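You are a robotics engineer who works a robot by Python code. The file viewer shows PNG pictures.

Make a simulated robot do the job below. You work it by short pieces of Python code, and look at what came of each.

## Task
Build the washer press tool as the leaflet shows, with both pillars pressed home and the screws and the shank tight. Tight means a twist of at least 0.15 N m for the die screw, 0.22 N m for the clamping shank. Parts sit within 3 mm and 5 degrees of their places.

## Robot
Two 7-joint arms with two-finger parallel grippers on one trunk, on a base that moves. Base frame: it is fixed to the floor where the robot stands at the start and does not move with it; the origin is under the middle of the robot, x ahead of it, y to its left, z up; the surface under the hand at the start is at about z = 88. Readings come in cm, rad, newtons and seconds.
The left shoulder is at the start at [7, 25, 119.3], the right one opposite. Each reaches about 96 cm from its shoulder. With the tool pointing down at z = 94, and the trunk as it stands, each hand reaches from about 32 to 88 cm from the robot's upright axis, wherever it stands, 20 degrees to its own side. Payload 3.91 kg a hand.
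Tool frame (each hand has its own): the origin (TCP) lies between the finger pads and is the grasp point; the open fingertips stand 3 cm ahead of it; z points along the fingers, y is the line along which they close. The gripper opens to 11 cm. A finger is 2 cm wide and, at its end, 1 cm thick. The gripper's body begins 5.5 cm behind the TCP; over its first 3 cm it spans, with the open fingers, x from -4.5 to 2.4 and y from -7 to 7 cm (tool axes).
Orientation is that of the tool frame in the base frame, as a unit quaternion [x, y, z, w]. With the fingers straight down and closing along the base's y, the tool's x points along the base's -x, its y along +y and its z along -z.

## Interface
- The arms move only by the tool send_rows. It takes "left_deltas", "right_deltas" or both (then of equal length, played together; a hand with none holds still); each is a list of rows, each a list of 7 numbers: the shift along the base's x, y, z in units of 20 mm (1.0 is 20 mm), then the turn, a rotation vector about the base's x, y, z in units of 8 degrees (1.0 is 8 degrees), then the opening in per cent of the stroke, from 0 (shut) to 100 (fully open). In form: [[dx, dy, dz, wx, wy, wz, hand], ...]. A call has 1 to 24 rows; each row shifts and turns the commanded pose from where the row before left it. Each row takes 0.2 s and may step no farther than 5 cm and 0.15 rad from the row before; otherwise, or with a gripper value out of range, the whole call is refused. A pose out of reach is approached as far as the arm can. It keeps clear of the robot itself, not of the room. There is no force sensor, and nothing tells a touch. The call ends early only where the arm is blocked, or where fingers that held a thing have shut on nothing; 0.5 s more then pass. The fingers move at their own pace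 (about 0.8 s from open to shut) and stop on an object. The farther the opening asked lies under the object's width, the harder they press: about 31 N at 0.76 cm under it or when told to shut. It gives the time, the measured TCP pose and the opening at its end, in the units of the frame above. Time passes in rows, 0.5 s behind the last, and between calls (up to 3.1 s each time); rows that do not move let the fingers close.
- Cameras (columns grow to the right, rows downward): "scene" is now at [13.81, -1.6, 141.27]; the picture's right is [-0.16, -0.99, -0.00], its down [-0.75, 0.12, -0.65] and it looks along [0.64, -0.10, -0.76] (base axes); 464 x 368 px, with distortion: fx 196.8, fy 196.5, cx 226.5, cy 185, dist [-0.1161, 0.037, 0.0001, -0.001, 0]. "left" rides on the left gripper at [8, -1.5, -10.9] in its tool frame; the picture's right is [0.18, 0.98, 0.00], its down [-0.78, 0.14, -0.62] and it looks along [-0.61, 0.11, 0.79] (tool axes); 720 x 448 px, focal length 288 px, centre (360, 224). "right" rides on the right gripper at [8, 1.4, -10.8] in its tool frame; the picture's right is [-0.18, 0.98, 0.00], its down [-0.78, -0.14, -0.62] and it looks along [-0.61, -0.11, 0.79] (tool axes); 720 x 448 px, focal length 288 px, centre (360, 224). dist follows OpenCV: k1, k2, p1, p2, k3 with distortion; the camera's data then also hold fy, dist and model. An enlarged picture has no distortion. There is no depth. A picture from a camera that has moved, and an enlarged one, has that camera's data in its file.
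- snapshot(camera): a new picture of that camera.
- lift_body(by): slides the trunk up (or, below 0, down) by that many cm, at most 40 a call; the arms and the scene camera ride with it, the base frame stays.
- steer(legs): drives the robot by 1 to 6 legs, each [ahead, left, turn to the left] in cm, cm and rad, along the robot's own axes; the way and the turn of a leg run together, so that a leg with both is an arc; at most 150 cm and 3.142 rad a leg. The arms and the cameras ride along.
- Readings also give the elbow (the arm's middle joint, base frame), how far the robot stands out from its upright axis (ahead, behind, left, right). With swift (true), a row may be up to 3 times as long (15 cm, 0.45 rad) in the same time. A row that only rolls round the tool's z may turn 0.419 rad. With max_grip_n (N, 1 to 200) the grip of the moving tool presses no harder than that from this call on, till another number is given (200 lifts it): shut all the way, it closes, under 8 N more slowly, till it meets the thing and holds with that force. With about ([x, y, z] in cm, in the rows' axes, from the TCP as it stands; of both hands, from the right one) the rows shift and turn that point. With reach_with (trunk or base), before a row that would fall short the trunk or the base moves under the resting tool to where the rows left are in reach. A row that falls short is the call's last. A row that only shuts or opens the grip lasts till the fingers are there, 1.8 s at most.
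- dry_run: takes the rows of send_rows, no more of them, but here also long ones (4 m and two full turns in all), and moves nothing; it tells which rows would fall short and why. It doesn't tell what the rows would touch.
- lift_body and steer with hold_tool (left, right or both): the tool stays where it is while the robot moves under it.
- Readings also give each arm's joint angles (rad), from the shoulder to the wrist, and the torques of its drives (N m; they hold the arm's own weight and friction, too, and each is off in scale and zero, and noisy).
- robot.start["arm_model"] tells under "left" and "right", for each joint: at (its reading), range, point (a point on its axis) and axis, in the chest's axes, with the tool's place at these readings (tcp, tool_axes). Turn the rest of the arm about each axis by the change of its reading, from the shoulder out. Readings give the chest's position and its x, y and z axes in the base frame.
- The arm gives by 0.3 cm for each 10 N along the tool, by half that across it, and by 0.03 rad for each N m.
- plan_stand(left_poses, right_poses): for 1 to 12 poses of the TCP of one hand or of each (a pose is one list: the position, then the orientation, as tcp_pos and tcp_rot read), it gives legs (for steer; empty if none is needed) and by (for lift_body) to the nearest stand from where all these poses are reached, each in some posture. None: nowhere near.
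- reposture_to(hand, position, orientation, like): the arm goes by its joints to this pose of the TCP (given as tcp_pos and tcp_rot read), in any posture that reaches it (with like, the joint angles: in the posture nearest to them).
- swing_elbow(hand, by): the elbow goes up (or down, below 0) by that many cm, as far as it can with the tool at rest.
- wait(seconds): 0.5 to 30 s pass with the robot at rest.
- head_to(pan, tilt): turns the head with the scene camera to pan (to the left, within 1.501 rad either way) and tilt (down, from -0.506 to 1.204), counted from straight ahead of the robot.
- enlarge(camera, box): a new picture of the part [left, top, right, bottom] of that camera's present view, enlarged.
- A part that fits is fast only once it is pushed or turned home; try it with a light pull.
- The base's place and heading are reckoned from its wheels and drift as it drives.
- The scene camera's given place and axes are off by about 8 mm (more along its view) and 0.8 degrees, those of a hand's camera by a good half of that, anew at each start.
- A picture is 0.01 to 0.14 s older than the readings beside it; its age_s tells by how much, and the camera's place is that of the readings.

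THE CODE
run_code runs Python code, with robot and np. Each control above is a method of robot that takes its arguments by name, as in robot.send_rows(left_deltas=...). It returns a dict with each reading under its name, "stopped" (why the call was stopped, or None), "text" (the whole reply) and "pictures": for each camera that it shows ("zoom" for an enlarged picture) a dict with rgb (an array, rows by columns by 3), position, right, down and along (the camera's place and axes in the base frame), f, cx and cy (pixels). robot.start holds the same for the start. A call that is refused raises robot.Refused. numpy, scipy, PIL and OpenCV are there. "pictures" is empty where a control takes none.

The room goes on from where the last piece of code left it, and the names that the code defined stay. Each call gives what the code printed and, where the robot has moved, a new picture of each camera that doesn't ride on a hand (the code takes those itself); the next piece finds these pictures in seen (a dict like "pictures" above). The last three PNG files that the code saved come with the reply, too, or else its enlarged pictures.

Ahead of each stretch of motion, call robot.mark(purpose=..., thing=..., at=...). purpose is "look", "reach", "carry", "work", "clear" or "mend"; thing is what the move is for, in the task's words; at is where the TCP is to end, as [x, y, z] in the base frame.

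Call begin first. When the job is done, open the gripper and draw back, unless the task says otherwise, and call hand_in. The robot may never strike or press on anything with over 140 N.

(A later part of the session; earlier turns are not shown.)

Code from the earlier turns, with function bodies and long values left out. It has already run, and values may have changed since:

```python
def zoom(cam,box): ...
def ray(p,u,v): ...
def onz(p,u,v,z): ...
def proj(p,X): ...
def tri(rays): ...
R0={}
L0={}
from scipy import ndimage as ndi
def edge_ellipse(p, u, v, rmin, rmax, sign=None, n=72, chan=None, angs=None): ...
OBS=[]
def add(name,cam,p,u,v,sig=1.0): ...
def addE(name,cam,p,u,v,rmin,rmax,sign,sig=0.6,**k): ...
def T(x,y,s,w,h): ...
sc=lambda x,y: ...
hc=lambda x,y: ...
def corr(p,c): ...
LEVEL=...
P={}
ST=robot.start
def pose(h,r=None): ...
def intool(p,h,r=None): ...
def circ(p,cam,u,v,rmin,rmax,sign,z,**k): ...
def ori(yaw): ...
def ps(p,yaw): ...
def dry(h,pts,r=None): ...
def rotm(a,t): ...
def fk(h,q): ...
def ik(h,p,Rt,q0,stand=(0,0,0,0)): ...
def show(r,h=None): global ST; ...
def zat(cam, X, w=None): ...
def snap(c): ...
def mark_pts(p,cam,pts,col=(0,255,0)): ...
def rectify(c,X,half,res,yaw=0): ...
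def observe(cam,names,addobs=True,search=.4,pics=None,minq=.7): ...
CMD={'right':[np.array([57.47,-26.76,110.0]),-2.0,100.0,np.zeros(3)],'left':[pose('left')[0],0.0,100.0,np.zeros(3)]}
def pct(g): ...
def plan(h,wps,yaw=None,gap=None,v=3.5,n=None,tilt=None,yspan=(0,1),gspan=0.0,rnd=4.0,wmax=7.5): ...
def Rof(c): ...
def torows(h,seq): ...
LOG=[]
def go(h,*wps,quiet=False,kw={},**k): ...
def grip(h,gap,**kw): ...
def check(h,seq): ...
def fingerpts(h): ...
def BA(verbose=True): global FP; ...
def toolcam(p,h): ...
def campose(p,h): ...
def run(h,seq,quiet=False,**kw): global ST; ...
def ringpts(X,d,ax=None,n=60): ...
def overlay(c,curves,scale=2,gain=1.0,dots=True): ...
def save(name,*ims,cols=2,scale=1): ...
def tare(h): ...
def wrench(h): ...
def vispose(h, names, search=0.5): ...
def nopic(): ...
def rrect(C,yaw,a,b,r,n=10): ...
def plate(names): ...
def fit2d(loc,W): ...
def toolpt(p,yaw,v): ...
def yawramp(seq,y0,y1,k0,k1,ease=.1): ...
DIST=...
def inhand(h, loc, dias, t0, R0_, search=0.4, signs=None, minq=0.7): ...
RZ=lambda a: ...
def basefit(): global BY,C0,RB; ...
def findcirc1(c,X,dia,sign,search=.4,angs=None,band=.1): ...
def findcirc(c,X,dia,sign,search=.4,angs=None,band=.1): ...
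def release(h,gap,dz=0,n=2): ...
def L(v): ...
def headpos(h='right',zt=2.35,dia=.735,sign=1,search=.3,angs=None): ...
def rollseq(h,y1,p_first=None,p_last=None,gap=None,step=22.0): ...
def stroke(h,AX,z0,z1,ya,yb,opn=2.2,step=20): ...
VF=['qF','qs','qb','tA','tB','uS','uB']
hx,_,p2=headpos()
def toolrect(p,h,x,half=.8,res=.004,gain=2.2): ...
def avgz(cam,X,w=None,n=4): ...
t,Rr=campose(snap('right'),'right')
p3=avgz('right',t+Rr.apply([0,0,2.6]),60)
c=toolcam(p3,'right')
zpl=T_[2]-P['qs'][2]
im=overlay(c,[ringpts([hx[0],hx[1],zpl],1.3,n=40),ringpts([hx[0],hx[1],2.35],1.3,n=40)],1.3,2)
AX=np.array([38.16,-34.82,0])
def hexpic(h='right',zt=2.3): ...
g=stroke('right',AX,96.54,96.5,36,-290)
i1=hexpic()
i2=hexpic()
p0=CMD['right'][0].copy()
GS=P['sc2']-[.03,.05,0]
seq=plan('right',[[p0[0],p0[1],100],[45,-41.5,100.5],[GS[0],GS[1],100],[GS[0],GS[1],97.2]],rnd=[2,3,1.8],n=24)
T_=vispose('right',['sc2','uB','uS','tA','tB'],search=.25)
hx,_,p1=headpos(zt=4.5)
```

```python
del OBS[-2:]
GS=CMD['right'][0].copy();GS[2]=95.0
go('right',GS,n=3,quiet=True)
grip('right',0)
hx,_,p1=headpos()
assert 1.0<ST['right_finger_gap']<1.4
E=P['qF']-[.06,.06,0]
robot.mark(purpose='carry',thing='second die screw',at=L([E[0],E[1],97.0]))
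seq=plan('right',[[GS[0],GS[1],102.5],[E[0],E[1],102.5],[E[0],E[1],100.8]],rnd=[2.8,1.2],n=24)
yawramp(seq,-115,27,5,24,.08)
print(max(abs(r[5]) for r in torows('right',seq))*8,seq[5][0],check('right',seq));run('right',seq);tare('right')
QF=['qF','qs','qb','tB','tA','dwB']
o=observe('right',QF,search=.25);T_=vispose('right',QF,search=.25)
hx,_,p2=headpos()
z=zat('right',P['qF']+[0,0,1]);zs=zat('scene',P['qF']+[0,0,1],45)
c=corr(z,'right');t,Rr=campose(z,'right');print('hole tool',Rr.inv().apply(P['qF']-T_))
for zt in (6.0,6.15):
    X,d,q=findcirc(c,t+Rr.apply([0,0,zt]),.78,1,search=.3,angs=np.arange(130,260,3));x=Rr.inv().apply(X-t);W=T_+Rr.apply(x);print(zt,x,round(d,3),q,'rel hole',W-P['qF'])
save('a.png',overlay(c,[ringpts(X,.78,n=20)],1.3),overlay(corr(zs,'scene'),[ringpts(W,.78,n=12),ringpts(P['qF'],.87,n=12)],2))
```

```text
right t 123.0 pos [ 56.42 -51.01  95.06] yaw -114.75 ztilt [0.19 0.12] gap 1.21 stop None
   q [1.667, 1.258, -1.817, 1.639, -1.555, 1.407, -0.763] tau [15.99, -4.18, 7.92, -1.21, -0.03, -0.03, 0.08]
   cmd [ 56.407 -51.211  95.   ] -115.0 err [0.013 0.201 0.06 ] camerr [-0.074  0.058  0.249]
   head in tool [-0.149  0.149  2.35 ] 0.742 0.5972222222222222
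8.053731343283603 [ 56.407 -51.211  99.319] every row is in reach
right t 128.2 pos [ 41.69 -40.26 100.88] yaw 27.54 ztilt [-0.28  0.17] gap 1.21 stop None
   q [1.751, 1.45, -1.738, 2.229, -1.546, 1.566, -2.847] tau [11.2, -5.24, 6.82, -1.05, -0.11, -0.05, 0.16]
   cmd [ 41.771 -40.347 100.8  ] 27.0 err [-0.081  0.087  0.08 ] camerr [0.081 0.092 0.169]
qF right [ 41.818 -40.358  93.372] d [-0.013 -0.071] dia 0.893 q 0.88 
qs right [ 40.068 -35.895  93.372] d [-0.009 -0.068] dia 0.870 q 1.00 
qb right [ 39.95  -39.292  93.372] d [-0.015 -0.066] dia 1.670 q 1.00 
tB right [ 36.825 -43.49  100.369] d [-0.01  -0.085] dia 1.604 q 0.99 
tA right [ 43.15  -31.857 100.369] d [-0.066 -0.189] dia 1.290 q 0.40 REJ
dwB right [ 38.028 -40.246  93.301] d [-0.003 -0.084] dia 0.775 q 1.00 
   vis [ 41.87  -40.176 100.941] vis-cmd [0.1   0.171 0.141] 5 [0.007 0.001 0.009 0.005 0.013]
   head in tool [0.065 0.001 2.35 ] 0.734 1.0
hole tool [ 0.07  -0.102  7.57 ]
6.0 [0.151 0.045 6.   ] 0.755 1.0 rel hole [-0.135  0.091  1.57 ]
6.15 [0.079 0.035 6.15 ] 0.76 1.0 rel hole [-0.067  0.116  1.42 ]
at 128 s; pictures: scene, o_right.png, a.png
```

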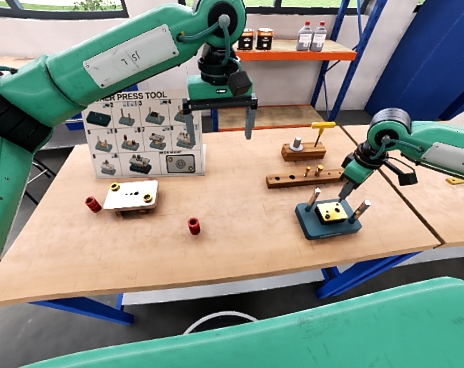

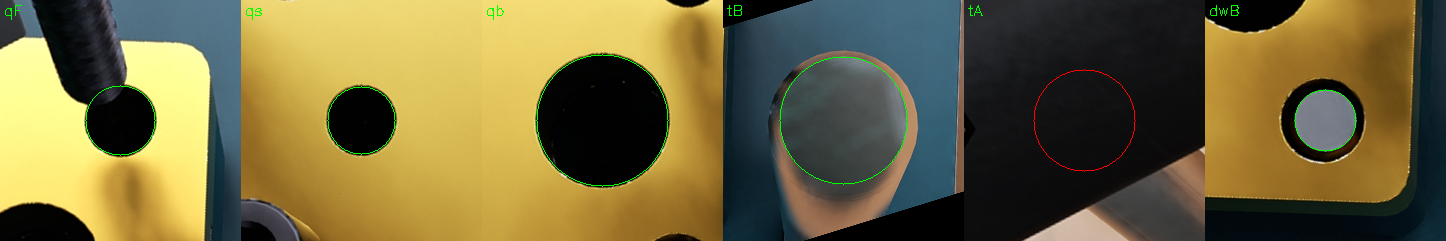

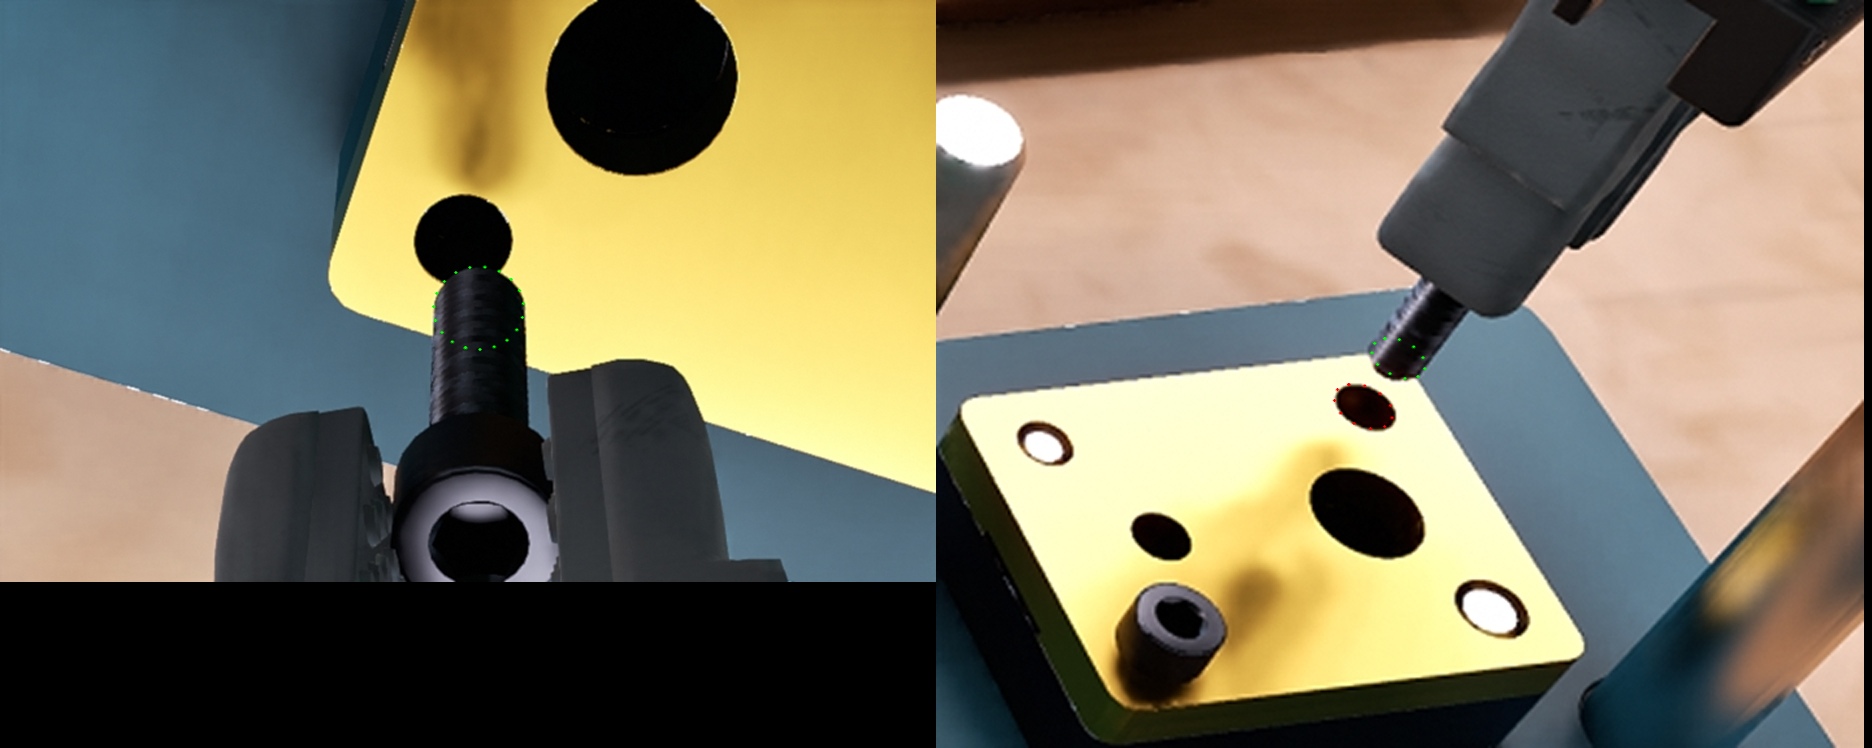

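```python
E=CMD['right'][0]+[.055,-.115,0];h0=hx.copy()
go('right',[E[0],E[1],100.0],[E[0],E[1],99.0],n=5,rnd=.3)
VF=['qs','qb','tA','tB','dwA','dwB']
F=wrench('right');T_=vispose('right',VF,search=.25);hx,_,p1=headpos()
assert abs(T_[2]-CMD['right'][0][2]-.13)<.12 and abs(hx[0]-h0[0])<.05
go('right',[E[0],E[1],96.68],n=5)
F=wrench('right');T_=vispose('right',VF,search=.25);i1=hexpic(zt=2.35)
assert abs(T_[2]-96.98)<.15
robot.mark(purpose='work',thing='second die screw',at=L([E[0],E[1],96.5]))
AX2=P['qF']-[.06,.11,0];AX2[2]=0
run('right',rollseq('right',-302,AX2+[0,0,96.66],AX2+[0,0,96.62],step=19))
F=wrench('right');T_=vispose('right',VF,search=.25);i2=hexpic(zt=2.35)
save('a.png',i1,i2)
```

```text
right t 129.6 pos [ 41.79 -40.29  99.16] yaw 27.41 ztilt [-0.36  0.03] gap 1.21 stop None
   q [1.714, 1.452, -1.758, 2.229, -1.583, 1.527, -2.847] tau [10.96, -3.85, 6.62, -0.45, -0.12, -0.03, 0.16]
   cmd [ 41.826 -40.462  99.   ] 27.0 err [-0.036  0.172  0.16 ] camerr [-0.114  0.249  0.184]
   load on hand [ 4.04  1.68  0.43 -0.3   0.75  0.  ]
   vis [ 41.84  -40.274  99.124] vis-cmd [0.014 0.188 0.124] 5 [0.011 0.018 0.016 0.013 0.009]
   head in tool [0.065 0.002 2.35 ] 0.733 1.0
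right t 130.9 pos [ 41.8  -40.17  97.01] yaw 27.54 ztilt [-0.28  0.17] gap 1.21 stop None
   q [1.672, 1.449, -1.777, 2.222, -1.623, 1.48, -2.847] tau [8.94, -2.87, 5.5, -1.33, -0.31, 0.14, 0.1]
   cmd [ 41.826 -40.462  96.68 ] 27.0 err [-0.026  0.292  0.33 ] camerr [0.016 0.207 0.431]
   load on hand [ 3.93  4.47  4.43 -0.57  0.74 -0.06]
   vis [ 41.868 -40.275  97.082] vis-cmd [0.043 0.187 0.402] 5 [0.01  0.019 0.011 0.016 0.006]
   head in tool [0.067 0.003 2.35 ] 0.734 1.0
right t 135.3 pos [ 41.81 -40.28  96.95] yaw 58.05 ztilt [ 0.16 -0.04] gap 1.21 stop None
   q [1.602, 1.449, -1.71, 2.225, -1.637, 1.484, 2.906] tau [9.84, -3.0, 6.24, -0.36, -0.09, -0.16, 0.1]
   cmd [ 41.771 -40.397  96.62 ] -302.0 err [0.039 0.117 0.33 ] camerr [0.064 0.157 0.429]
   load on hand [ 5.78  3.06  2.1  -0.67  1.15 -0.06]
   vis [ 41.837 -40.286  97.001] vis-cmd [0.066 0.112 0.381] 4 [0.007 0.006 0.022 0.025]
   head in tool [0.056 0.003 2.35 ] 0.734 0.9861111111111112
at 135 s; pictures: scene, a.png
```

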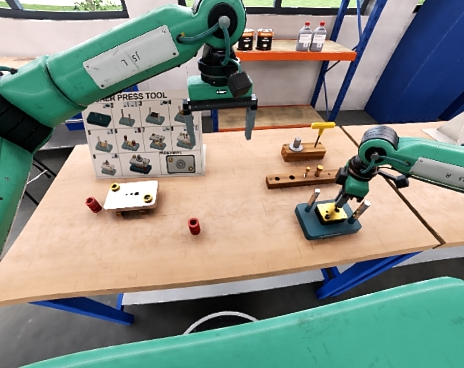

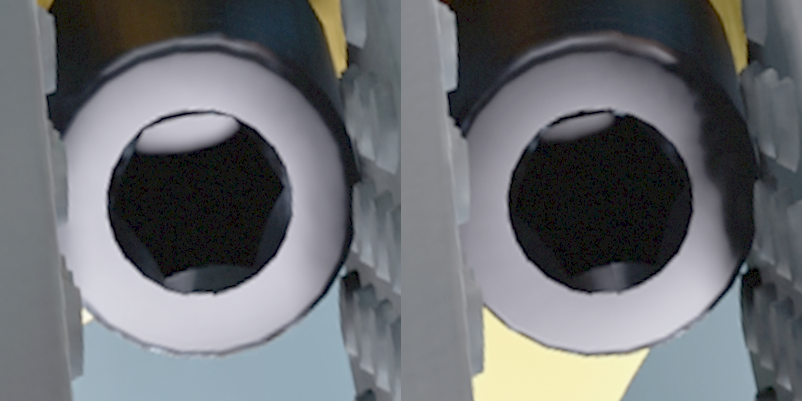

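```python
ims=[]
for z0 in (96.76,96.64,96.53):
    g=stroke('right',AX2,z0,0,27,-302);ims.append(hexpic());T_=vispose('right',VF,search=.25);assert 1.1<g<1.4
    run('right',rollseq('right',-302,AX2+[0,0,z0-.1],AX2+[0,0,z0-.13],step=19),quiet=True)
    print(ST['right_joint angles'][6],ST['right_joint torques'][6]);F=wrench('right');T_=vispose('right',VF,search=.25);ims.append(hexpic())
    assert np.abs(F[:3]).max()<15
save('a.png',*ims,cols=2)
```

```text
regrip gap 1.18 tau7 0.11
   head in tool [0.076 0.012 2.3  ] 0.731 1.0
   vis [ 41.842 -40.281  96.979] vis-cmd [0.071 0.116 0.219] 5 [0.012 0.018 0.016 0.016 0.005]
2.902 0.13
   load on hand [ 4.86  1.85 -0.03 -0.6   1.08 -0.03]
   vis [ 41.83  -40.321  96.929] vis-cmd [0.059 0.077 0.299] 4 [0.009 0.003 0.002 0.012]
   head in tool [0.075 0.012 2.3  ] 0.731 0.9722222222222222
regrip gap 1.21 tau7 0.14
   head in tool [0.083 0.005 2.3  ] 0.733 1.0
   vis [ 41.855 -40.273  96.844] vis-cmd [0.084 0.124 0.204] 5 [0.01  0.018 0.009 0.014 0.01 ]
2.906 0.17
   load on hand [ 8.09  1.34 -1.05 -0.53  1.03  0.01]
   vis [ 41.845 -40.297  96.77 ] vis-cmd [0.074 0.1   0.26 ] 4 [0.009 0.007 0.004 0.012]
   head in tool [0.076 0.005 2.3  ] 0.732 0.9861111111111112
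regrip gap 1.16 tau7 0.13
   head in tool [0.038 0.004 2.3  ] 0.731 1.0
   vis [ 41.811 -40.289  96.756] vis-cmd [0.04  0.109 0.226] 5 [0.014 0.018 0.021 0.017 0.01 ]
2.908 0.06
   load on hand [ 7.34  3.19 -0.01 -0.84  1.2  -0.11]
   vis [ 41.807 -40.33   96.673] vis-cmd [0.036 0.067 0.273] 4 [0.008 0.007 0.011 0.019]
   head in tool [0.04  0.011 2.3  ] 0.731 1.0
at 163 s; pictures: scene, a.png
```

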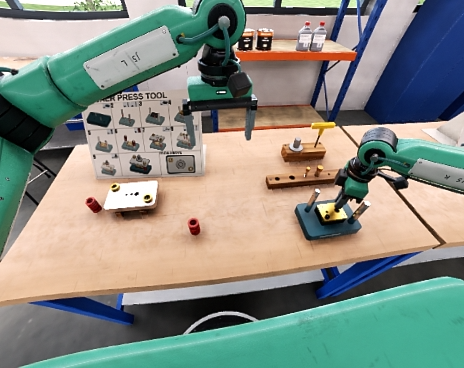

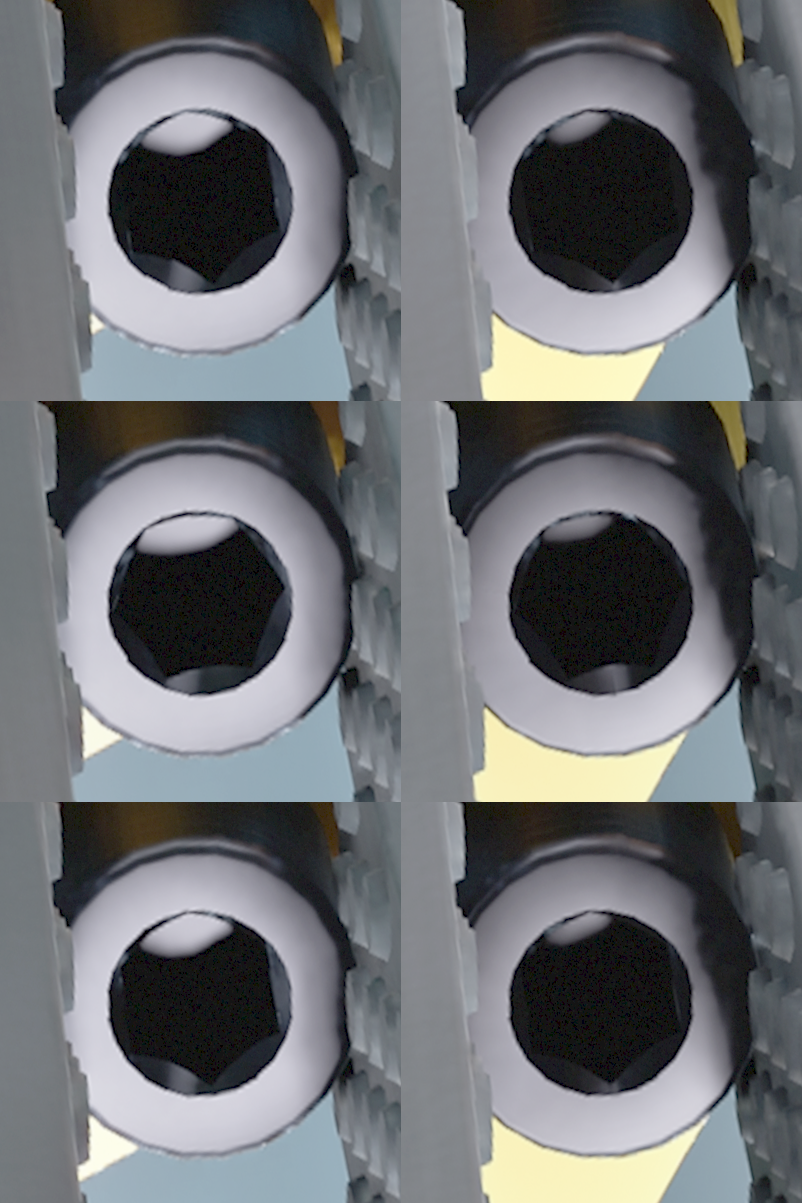

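```python
DIST+=[('qN','qF',6.603,.01),('qs','qb',3.4,.01),('tA','tB',13.416,.02)];LEVEL.append(['tA','tB'])
o=observe('right',['qb','tB','dwB','qs','uB','uS'],search=.25)
BA(['qN','qF','qs','qb','tA','tB','dwA','dwB','sN','sF','hA','hB']);basefit()
T_=vispose('right',VF,search=.25)
t,Rr=campose(snap('right'),'right');ax=Rr.inv().apply(P['qF']+[0,0,.9]-T_);print('axis in tool',ax)
o_=toolcam(p1,'right')['position'];hx,_,_=headpos(zt=2.3);d_=hx-o_;zt=(o_+d_*(ax[0]-o_[0])/d_[0])[2];print('head zt',zt,'above plate',T_[2]-zt-P['qF'][2])
zs=avgz('scene',P['qN']+[0,0,.5],24);cs=corr(zs,'scene')
Xs,_,_=findcirc(cs,P['qs'],.87,1,search=.2);sh=Xs-P['qs'];print(sh)
zk=avgz('scene',[70.8,-47.6,99],50)
save('a.png',overlay(cs,[ringpts(P['qN']+sh,1.3,n=16),ringpts(P['qN']+sh+[0,0,.8],.735,n=12)],2,1.8),overlay(zk,[],2))
```

```text
qb right [ 39.845 -39.209  93.372] d [-0.12   0.017] dia 1.668 q 0.76 
tB right [ 36.722 -43.384 100.369] d [-0.113  0.022] dia 1.607 q 0.86 
dwB right [ 38.023 -40.377  93.301] d [-0.008 -0.214] dia 0.762 q 0.61 REJ
qs right [ 39.964 -35.826  93.372] d [-0.113  0.001] dia 0.866 q 1.00 
uB right [ 57.076 -41.879  94.92 ] d [ 0.229 -0.203] dia 2.003 q 0.51 REJ
uS right [ 57.014 -36.997  94.914] d [-0.033  0.191] dia 1.240 q 0.62 REJ
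cost 37.96322169665946 531 2.7350293321692933 FP [0.976 0.072 3.003]
scene [-0.023  0.077  0.595] [0.63  0.065 0.195] [0.086 0.094 0.085] [0.092 0.084 0.08 ]
left [-0.142 -0.276 -0.43 ] [-0.379 -0.234 -0.225] [0.034 0.044 0.063] [0.109 0.102 0.075]
right [-0.105  0.009 -1.203] [-0.57   0.36   0.289] [0.019 0.036 0.059] [0.058 0.056 0.055]
finger res [ 0.5 -0.1  0.3  0.3  0.4  1.2  0.2 -1.4 -0.  -0.6 -0.1  0.6  0.1 -0.7 -0.1  0.8 -0.4  0.2  0.2 -0.1  0.2  0.2  0.4  0.3  0.1  0.   0.4 -0.7 -0.2
  0.6]
scene [ 13.81  -1.6  141.27] [-0.002  0.001 -0.011] [ 0.009  0.011 -0.019]
right [ 35.6  -45.35 131.79] [-0.004  0.061  0.032] [-0.076  0.031 -0.015]
left [ 41.77  -7.57 128.97] [ 0.032 -0.005  0.029] [-0.03   0.002 -0.021]
right [ 49.53 -25.12 120.68] [-0.006  0.044 -0.056] [0.02  0.031 0.033]
right [ 49.77 -25.2  115.01] [ 0.004 -0.015 -0.054] [-0.004 -0.039  0.005]
right [ 49.64 -25.   106.93] [-0.056 -0.059 -0.006] [ 0.037 -0.007  0.06 ]
right [ 35.19 -29.98 110.64] [ 0.044 -0.022 -0.007] [ 0.029  0.024 -0.017]
right [ 49.47 -30.59 106.75] [-0.023 -0.01  -0.017] [-0.003 -0.007 -0.02 ]
right [ 28.92 -41.78 110.2 ] [-0.032 -0.019 -0.037] [ 0.028 -0.018  0.013]
right [ 79.02 -21.24 106.34] [-0.006 -0.033  0.019] [ 0.012 -0.013  0.017]
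scene [ 14.01  -1.4  141.27] [-0.004 -0.007  0.006] [0.014 0.004 0.007]
right [ 38.45 -45.66 111.38] [ 0.001  0.028 -0.01 ] [ 0.011 -0.05  -0.024]
right [ 83.89 -27.55 105.37] [-0.06  -0.026 -0.001] [ 0.015 -0.04   0.003]
right [ 41.82 -29.52 110.51] [-0.064 -0.072  0.07 ] [-0.024 -0.069  0.   ]
right [ 48.75 -44.85 108.12] [-0.067  0.02   0.01 ] [-0.028 -0.013 -0.069]
scene [ 13.89  -1.6  141.22] [-0.001 -0.003 -0.002] [ 0.013 -0.01   0.012]
right [ 30.87 -38.17 112.1 ] [-0.064  0.028 -0.022] [-0.014 -0.028  0.013]
right [ 34.15 -42.71 111.74] [ 0.08  -0.004  0.027] [-0.     0.016  0.012]
right [ 36.27 -46.27 107.35] [-0.077  0.035  0.006] [-0.035  0.022 -0.009]
hA [ 43.2   -31.626  90.78 ] [0.03  0.028 0.072]
hB [ 36.806 -43.406  90.779] [0.03  0.03  0.072]
sF [ 41.823 -40.284  90.787] [0.028 0.025 0.071]
sN [ 38.198 -34.768  90.785] [0.027 0.026 0.071]
dwA [ 41.983 -34.885  93.298] [0.027 0.024 0.07 ]
dwB [ 38.013 -40.159  93.292] [0.027 0.025 0.069]
tA [ 43.207 -31.641 100.378] [0.033 0.027 0.073]
tB [ 36.802 -43.406 100.378] [0.028 0.026 0.07 ]
qN [ 38.185 -34.747  93.355] [0.03  0.028 0.074]
qF [ 41.801 -40.273  93.361] [0.03  0.026 0.072]
qs [ 40.055 -35.81   93.353] [0.028 0.027 0.071]
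qb [ 39.936 -39.207  93.358] [0.029 0.026 0.072]
base [ 40.004 -37.521  90.783] -1.8967919795398134 0.9992073522886306 0.011133534334589041
   vis [ 41.78  -40.321  96.665] vis-cmd [0.009 0.077 0.265] 4 [0.008 0.001 0.007 0.01 ]
axis in tool [-0.056  0.016  2.404]
   head in tool [0.04  0.009 2.3  ] 0.731 1.0
head zt 2.455456361767597 above plate 0.8485135066038083
[-0.016 -0.03   0.   ]
at 163 s; pictures: o_right.png, a.png
```

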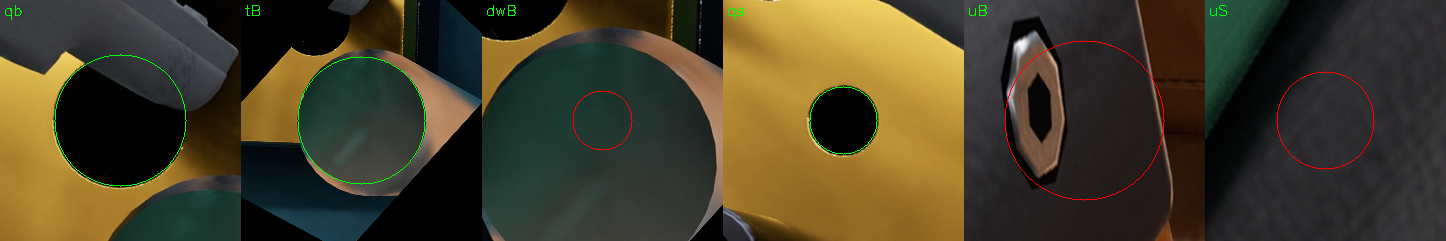

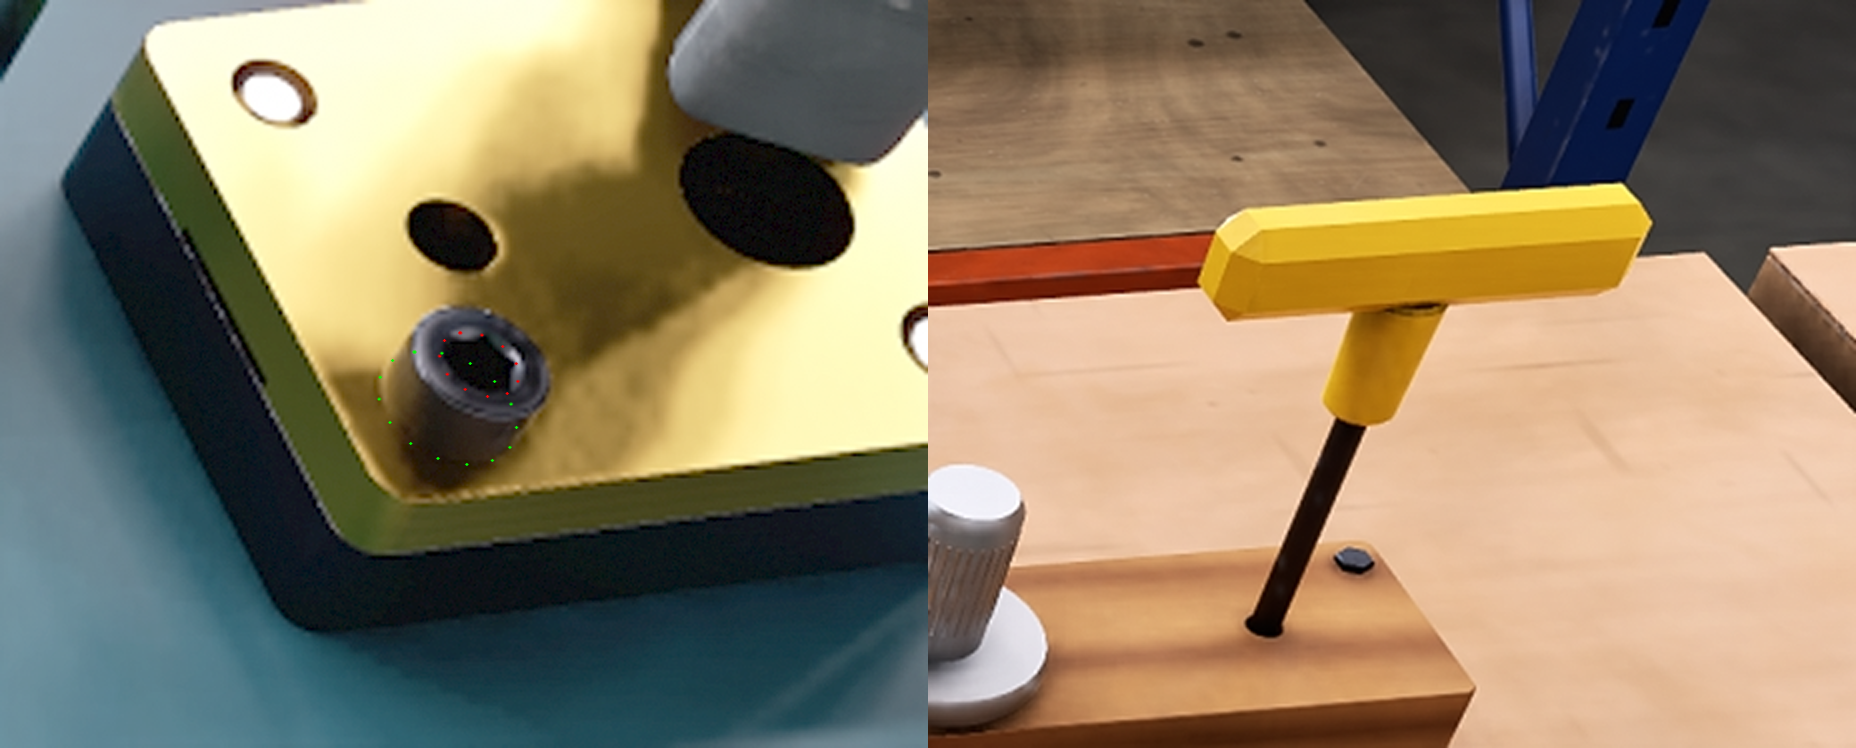

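```python
ck=corr(zk,'scene')
KH,e=tri([ray(ck,*sc(1264,626)),ray(corr(L0['rack2'],'left'),*hc(316,816)),ray(corr(R0['rack2'],'right'),*hc(1203,930))]);print(KH,e,P['b2R'],P['b2L'],P['sh'])
cs4=[(1262,229),(1245,209),(1623,183),(1641,203)]
for zz in (104.5,105,105.5,106,106.5):
    W=np.array([onz(ck,*sc(*xy),zz) for xy in cs4]);v=(W[0]+W[1]-W[2]-W[3])/2
    print(zz,W.mean(0),np.linalg.norm(v),np.degrees(np.arctan2(v[1],v[0])),np.linalg.norm(W[0]-W[1]))
cl=corr(L0['rack2'],'left')
print(tri([ray(ck,*sc(1262,229)),ray(cl,*hc(122,1086))]),tri([ray(ck,*sc(1245,209)),ray(cl,*hc(135,1110))]),tri([ray(ck,*sc(1228,320)),ray(cl,*hc(162,1022))]),tri([ray(ck,*sc(1254,263)),ray(cl,*hc(128,1054))]))
zl2=zat('left',[70.8,-45,104],200);save('a.png',overlay(L0['rack2'],[],1.3),overlay(zl2,[],1.3))
```

```text
[ 70.489 -47.271  92.586] [0.026604975690222195, 0.060379684980931644, 0.07099112532004163] [ 72.457 -50.484  92.722] [ 73.128 -35.311  92.723] [ 70.946 -38.804  97.095]
104.5 [ 69.177 -46.184 104.5  ] 8.228776273374654 87.4308966717055 0.7757279656296829
105 [ 68.424 -45.574 105.   ] 8.1162023735092 87.43089667170557 0.765115607312432
105.5 [ 67.671 -44.965 105.5  ] 8.003628473643749 87.4308966717055 0.7545032489951665
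106 [ 66.918 -44.356 106.   ] 7.891054573778304 87.43089667170561 0.7438908906779155
106.5 [ 66.165 -43.746 106.5  ] 7.7784806739128545 87.43089667170554 0.7332785323606644
(array([ 70.387, -43.11 , 103.543]), [0.013689780515905959, 0.013689780515885205]) (array([ 70.901, -42.915, 103.741]), [0.0015240339853461096, 0.0015240339853391678]) (array([ 68.739, -41.957, 102.744]), [0.19701352055453122, 0.19701352055454033]) (array([ 69.253, -42.398, 103.545]), [0.029107274763776524, 0.02910727476377309])
at 163 s; pictures: a.png
```

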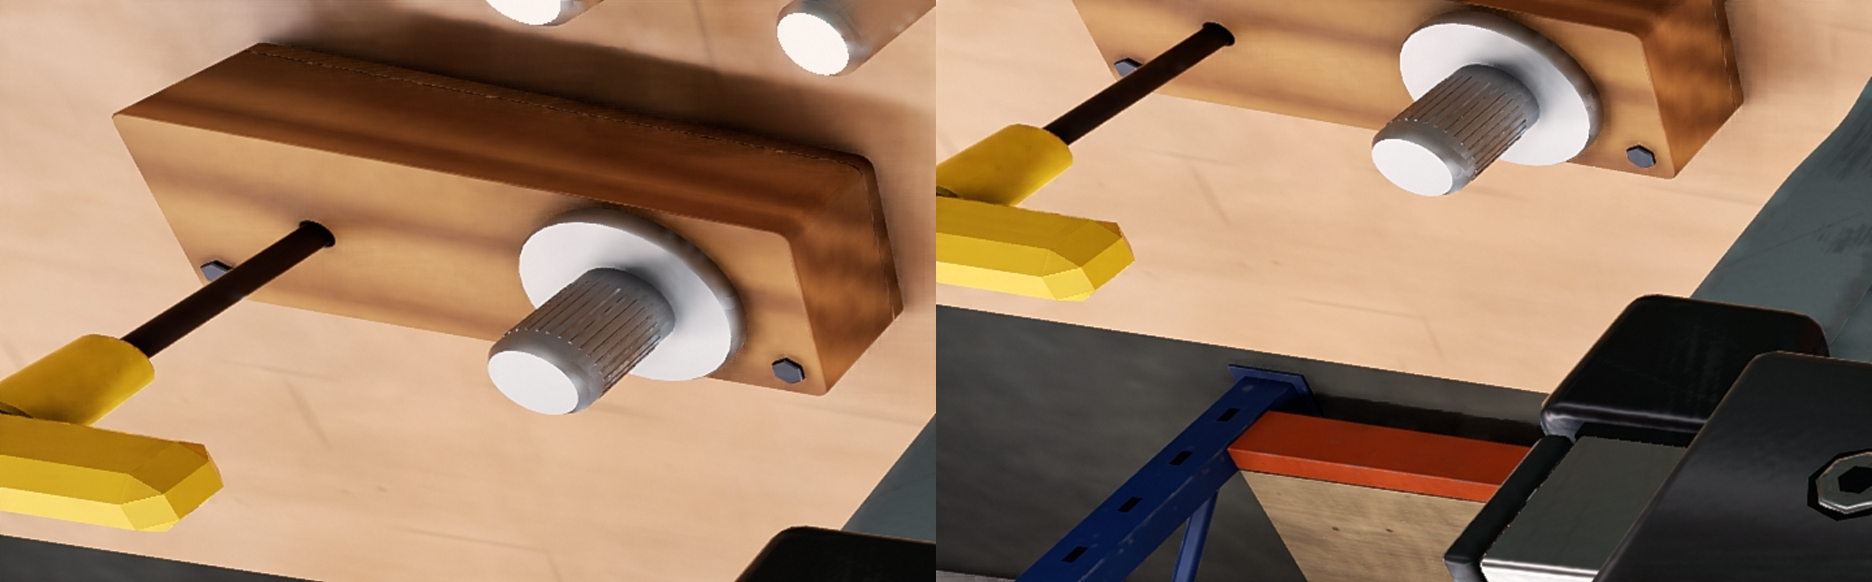

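```python
p0=CMD['right'][0].copy()
robot.mark(purpose='clear',thing='second die screw',at=L([p0[0],p0[1],101]))
release('right',2.6,.1,1)
GK=np.array([70.48,-47.35,101.0])
robot.mark(purpose='reach',thing='hex key',at=L(GK))
seq=plan('right',[[p0[0],p0[1],102],[56,-44,110],[GK[0],GK[1],110],[GK[0],GK[1],108]],rnd=[3,5,1.8],n=29,gap=4.2,gspan=.35)
yawramp(seq,-302,-92.8,1,29,.07)
print(max(abs(r[5]) for r in torows('right',seq))*8,check('right',seq));run('right',seq)
P['b2L'];o=observe('right',['sh','uB','uS'],search=.3);T_=vispose('right',['sh','uB','uS'],search=.3)
a=snap('right');zh=zat('right',[70.5,-47.3,103.6],260)
KC=np.array([70.5,-47.28,103.6])
save('a.png',overlay(a,[],1.3),overlay(corr(zh,'right'),[rrect(KC,87.45,8.4,.8,.01,4)],1.3))
```

```text
8.033542319749282 every row is in reach
right t 169.9 pos [ 70.44 -47.19 108.12] yaw -92.59 ztilt [-0.17 -0.16] gap 4.17 stop None
   q [1.698, 0.873, -1.573, 1.131, -1.543, 1.693, -1.265] tau [23.71, -3.59, 7.27, -1.16, -0.04, 0.01, 0.16]
   cmd [ 70.48 -47.35 108.  ] -92.8 err [-0.04  0.16  0.12] camerr [0.051 0.234 0.207]
sh right [ 70.979 -38.768  97.095] d [0.033 0.036] dia 2.102 q 0.68 REJ
uB right [ 56.794 -41.628  94.911] d [-0.041  0.043] dia 2.006 q 0.82 
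uS right [ 56.998 -37.123  94.905] d [-0.039  0.062] dia 1.208 q 0.85 
   vis [ 70.489 -47.169 108.077] vis-cmd [0.009 0.181 0.077] 3 [0.008 0.007 0.001]
at 170 s; pictures: scene, o_right.png, a.png
```

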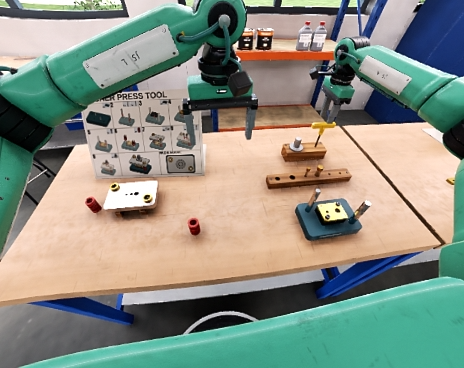

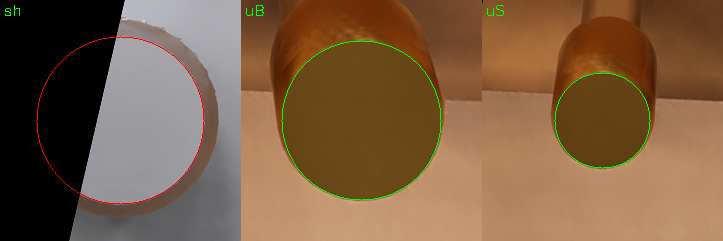

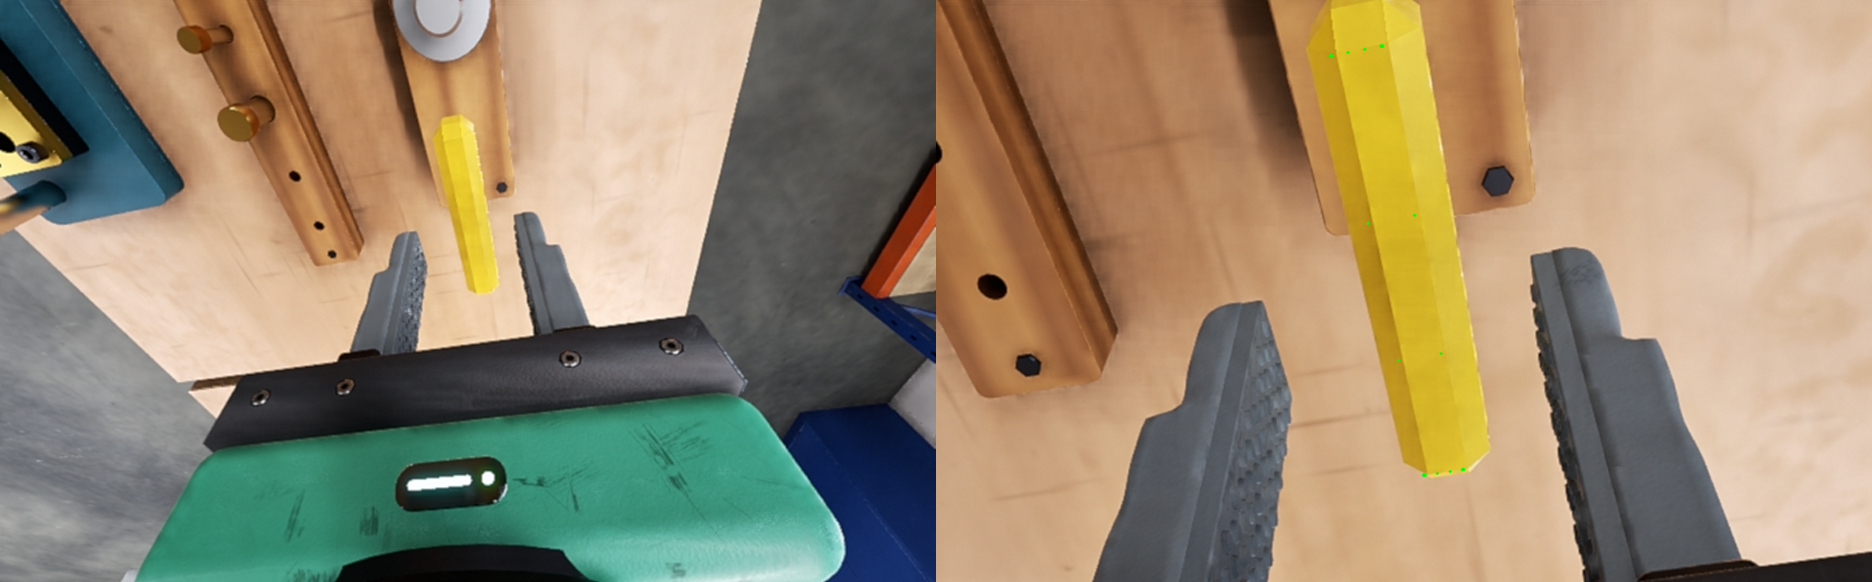

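```python
ch=corr(zh,'right');t,Rr=campose(zh,'right');ch['position']=ch['position']+T_-t
W=[]
for a_,b_ in [((1262,229),(1338,52)),((1245,209),(1393,42)),((1623,183),(1467,469)),((1641,203),(1425,475))]:
    X,e=tri([ray(ck,*sc(*a_)),ray(ch,*hc(*b_))]);print(X,e);W.append(onz(ch,*hc(*b_),103.6))
W=np.array(W);v=(W[0]+W[1]-W[2]-W[3])/2;print(W.mean(0),np.linalg.norm(v),np.degrees(np.arctan2(v[1],v[0])),T_)
KC=W.mean(0)
GK=CMD['right'][0]+KC-T_;GK[2]=101.0;print(GK)
assert np.abs(GK[:2]-[70.5,-47.4]).max()<.25
go('right',[GK[0],GK[1],106.5],GK,n=6,rnd=.7)
zh=zat('right',KH+[0,0,2],200);zs=zat('scene',KC-[0,0,3],50)
save('a.png',overlay(corr(zh,'right'),[KH,KH-[0,0,4]],1.3),overlay(zs,[],2))
```

```text
[ 70.379 -43.088 103.563] [0.015960919748861956, 0.0159609197488519]
[ 71.224 -43.138 103.531] [0.009691043043873134, 0.0096910430438803]
[ 70.758 -51.505 103.58 ] [0.024428938832603584, 0.024428938832585855]
[ 69.913 -51.427 103.612] [0.01580049870954585, 0.015800498709560736]
[ 70.577 -47.262 103.6  ] 8.365098675104253 86.77712388299761 [ 70.489 -47.169 108.077]
[ 70.568 -47.442 101.   ]
right t 171.5 pos [ 70.65 -47.1  101.14] yaw -92.75 ztilt [-0.17 -0.16] gap 4.17 stop None
   q [1.593, 0.885, -1.583, 1.15, -1.566, 1.583, -1.257] tau [23.58, -2.56, 7.49, -0.99, -0.02, -0.14, 0.1]
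   cmd [ 70.568 -47.442 101.   ] -92.8 err [0.082 0.342 0.14 ] camerr [0.074 0.103 0.114]
at 171 s; pictures: scene, a.png
```

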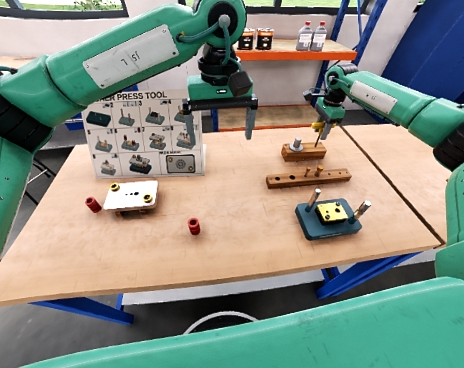

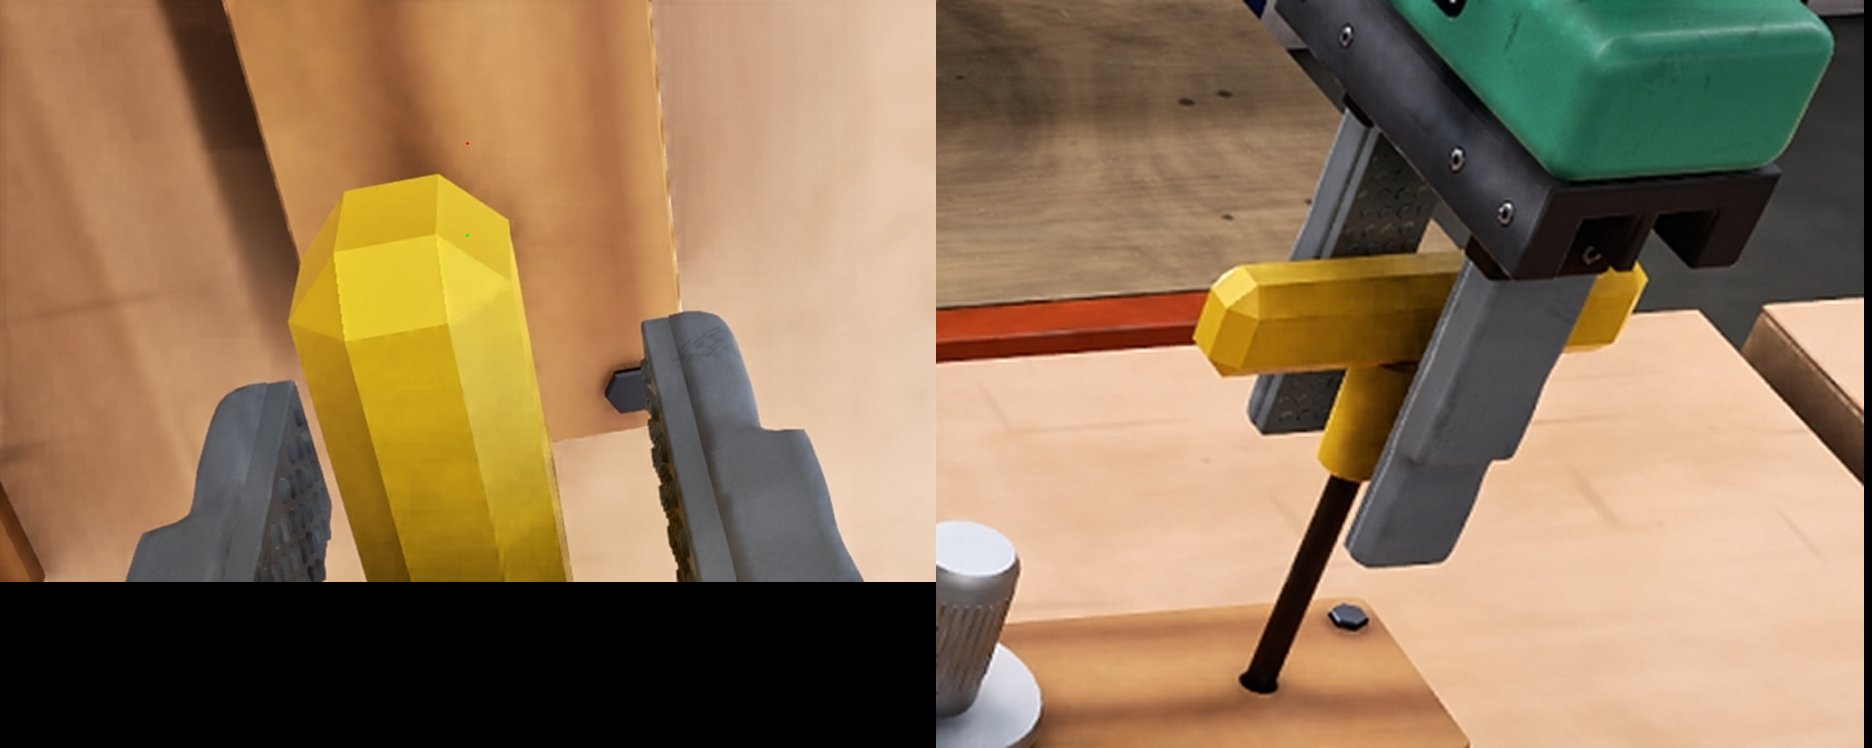

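```python
def shaftw(p,cam,X,z0,z1):
    c=corr(p,cam);v=np.array(X)-c['position'];n=np.array([-v[1],v[0],0]);n/=np.linalg.norm(n);g=c['rgb'].astype(float).mean(2);s=np.arange(-.9,.9,.005);out=[]
    for zz in np.linspace(z0,z1,15):
        uv=proj(c,np.array([X[0],X[1],zz])+s[:,None]*n);pr=ndi.gaussian_filter1d(ndi.map_coordinates(g,[uv[:,1],uv[:,0]],order=3),3);d=np.gradient(pr)
        out.append((s[d.argmax()]-s[d.argmin()],(s[d.argmax()]+s[d.argmin()])/2))
    return np.median(out,0),np.degrees(np.arctan2(n[1],n[0]))
print(shaftw(zk,'scene',KH,93.3,96.5),shaftw(L0['rack2'],'left',KH,93.3,96.5),shaftw(R0['rack2'],'right',KH,93.3,96.5))
za=avgz('scene',KH+[0,0,2.5],22,6);zb=avgz('left',KH+[0,0,2.5],60,6)
save('a.png',overlay(za,[],2,2.8),overlay(zb,[],1.3,2.8))
```

```text
(array([0.675, 0.033]), np.float64(50.99930999231707)) (array([0.67, 0.02]), np.float64(36.46080843393359)) (array([ 0.655, -0.025]), np.float64(86.87085980025844))
at 171 s; pictures: a.png
```

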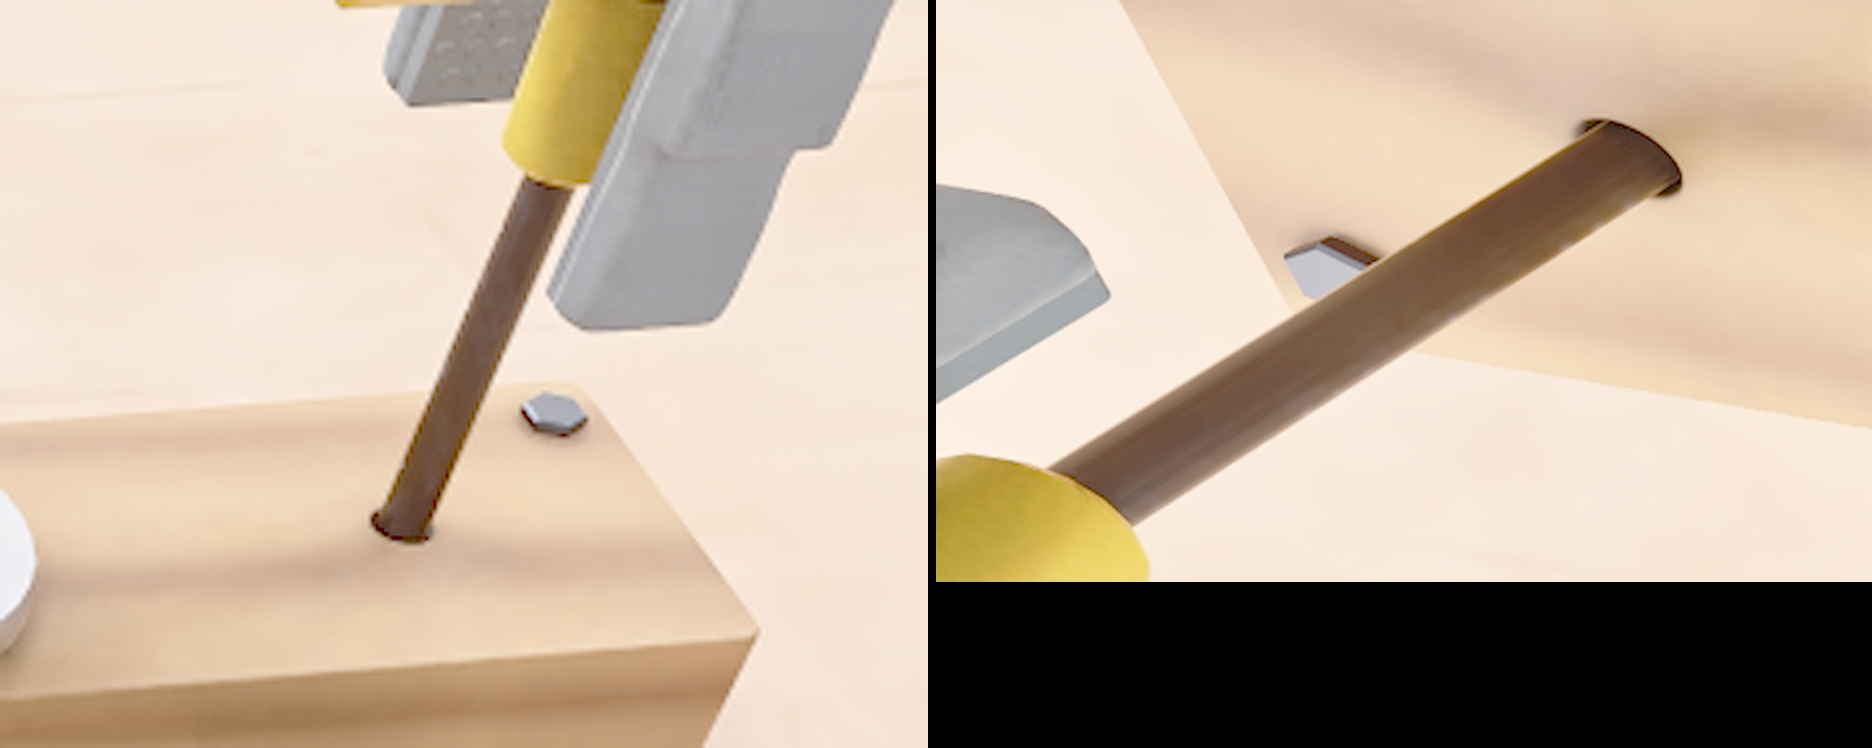

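```python
GK[2]=100.3
run('right',[[GK+[0,0,.25],-93.1,pct(3.2),np.zeros(3)],[GK.copy(),-93.3,pct(2.6),np.zeros(3)],[GK.copy(),-93.3,0.0,np.zeros(3)]])
assert 1.4<ST['right_finger_gap']<2.3
TK0=vispose('right',['uB','uS'],search=.3)
KP0=zat('right',KH+[0,0,2],200);KS0=zat('scene',KH+[0,0,3],40)
E=P['qF']-[.03,.12,0]
robot.mark(purpose='carry',thing='hex key',at=L([E[0],E[1],105.5]))
seq=plan('right',[[GK[0],GK[1],110],[E[0],E[1],110],[E[0],E[1],107.3]],rnd=[4,2],n=22)
yawramp(seq,-93.3,-9.8,7,21,.15)
print(max(abs(r[5]) for r in torows('right',seq))*8,seq[6][0],check('right',seq));run('right',seq);tare('right')
VF=['qs','qb','tA','tB','dwA','dwB']
T_=vispose('right',VF,search=.25)
za=avgz('right',P['qF']+[0,0,1.8],60,4);zb=avgz('scene',P['qF']+[0,0,1.8],22,4)
save('a.png',overlay(za,[],1.3,2),overlay(zb,[],2,2))
```

```text
right t 172.4 pos [ 70.65 -47.26 100.28] yaw -93.24 ztilt [0.08 0.08] gap 1.73 stop None
   q [1.583, 0.887, -1.581, 1.15, -1.566, 1.569, -1.251] tau [22.84, -2.18, 7.5, -1.31, -0.16, -0.01, 0.1]
   cmd [ 70.568 -47.442 100.3  ] -93.3 err [ 0.082  0.182 -0.02 ] camerr [0.187 0.13  0.188]
   vis [ 70.546 -47.239 100.411] vis-cmd [-0.022  0.203  0.111] 2 [0.007 0.007]
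7.014000000000017 [ 68.511 -46.939 109.703] every row is in reach
right t 177.0 pos [ 41.7  -40.26 107.51] yaw -9.87 ztilt [-0.33  0.14] gap 1.73 stop None
   q [1.646, 1.44, -1.433, 2.213, -1.435, 1.737, -2.187] tau [11.31, -3.29, 6.7, -2.11, -0.11, -0.13, 0.15]
   cmd [ 41.771 -40.393 107.3  ] -9.8 err [-0.071  0.133  0.21 ] camerr [-0.074  0.123  0.165]
   vis [ 41.711 -40.266 107.491] vis-cmd [-0.059  0.128  0.191] 6 [0.002 0.005 0.032 0.015 0.006 0.01 ]
at 177 s; pictures: scene, a.png
```

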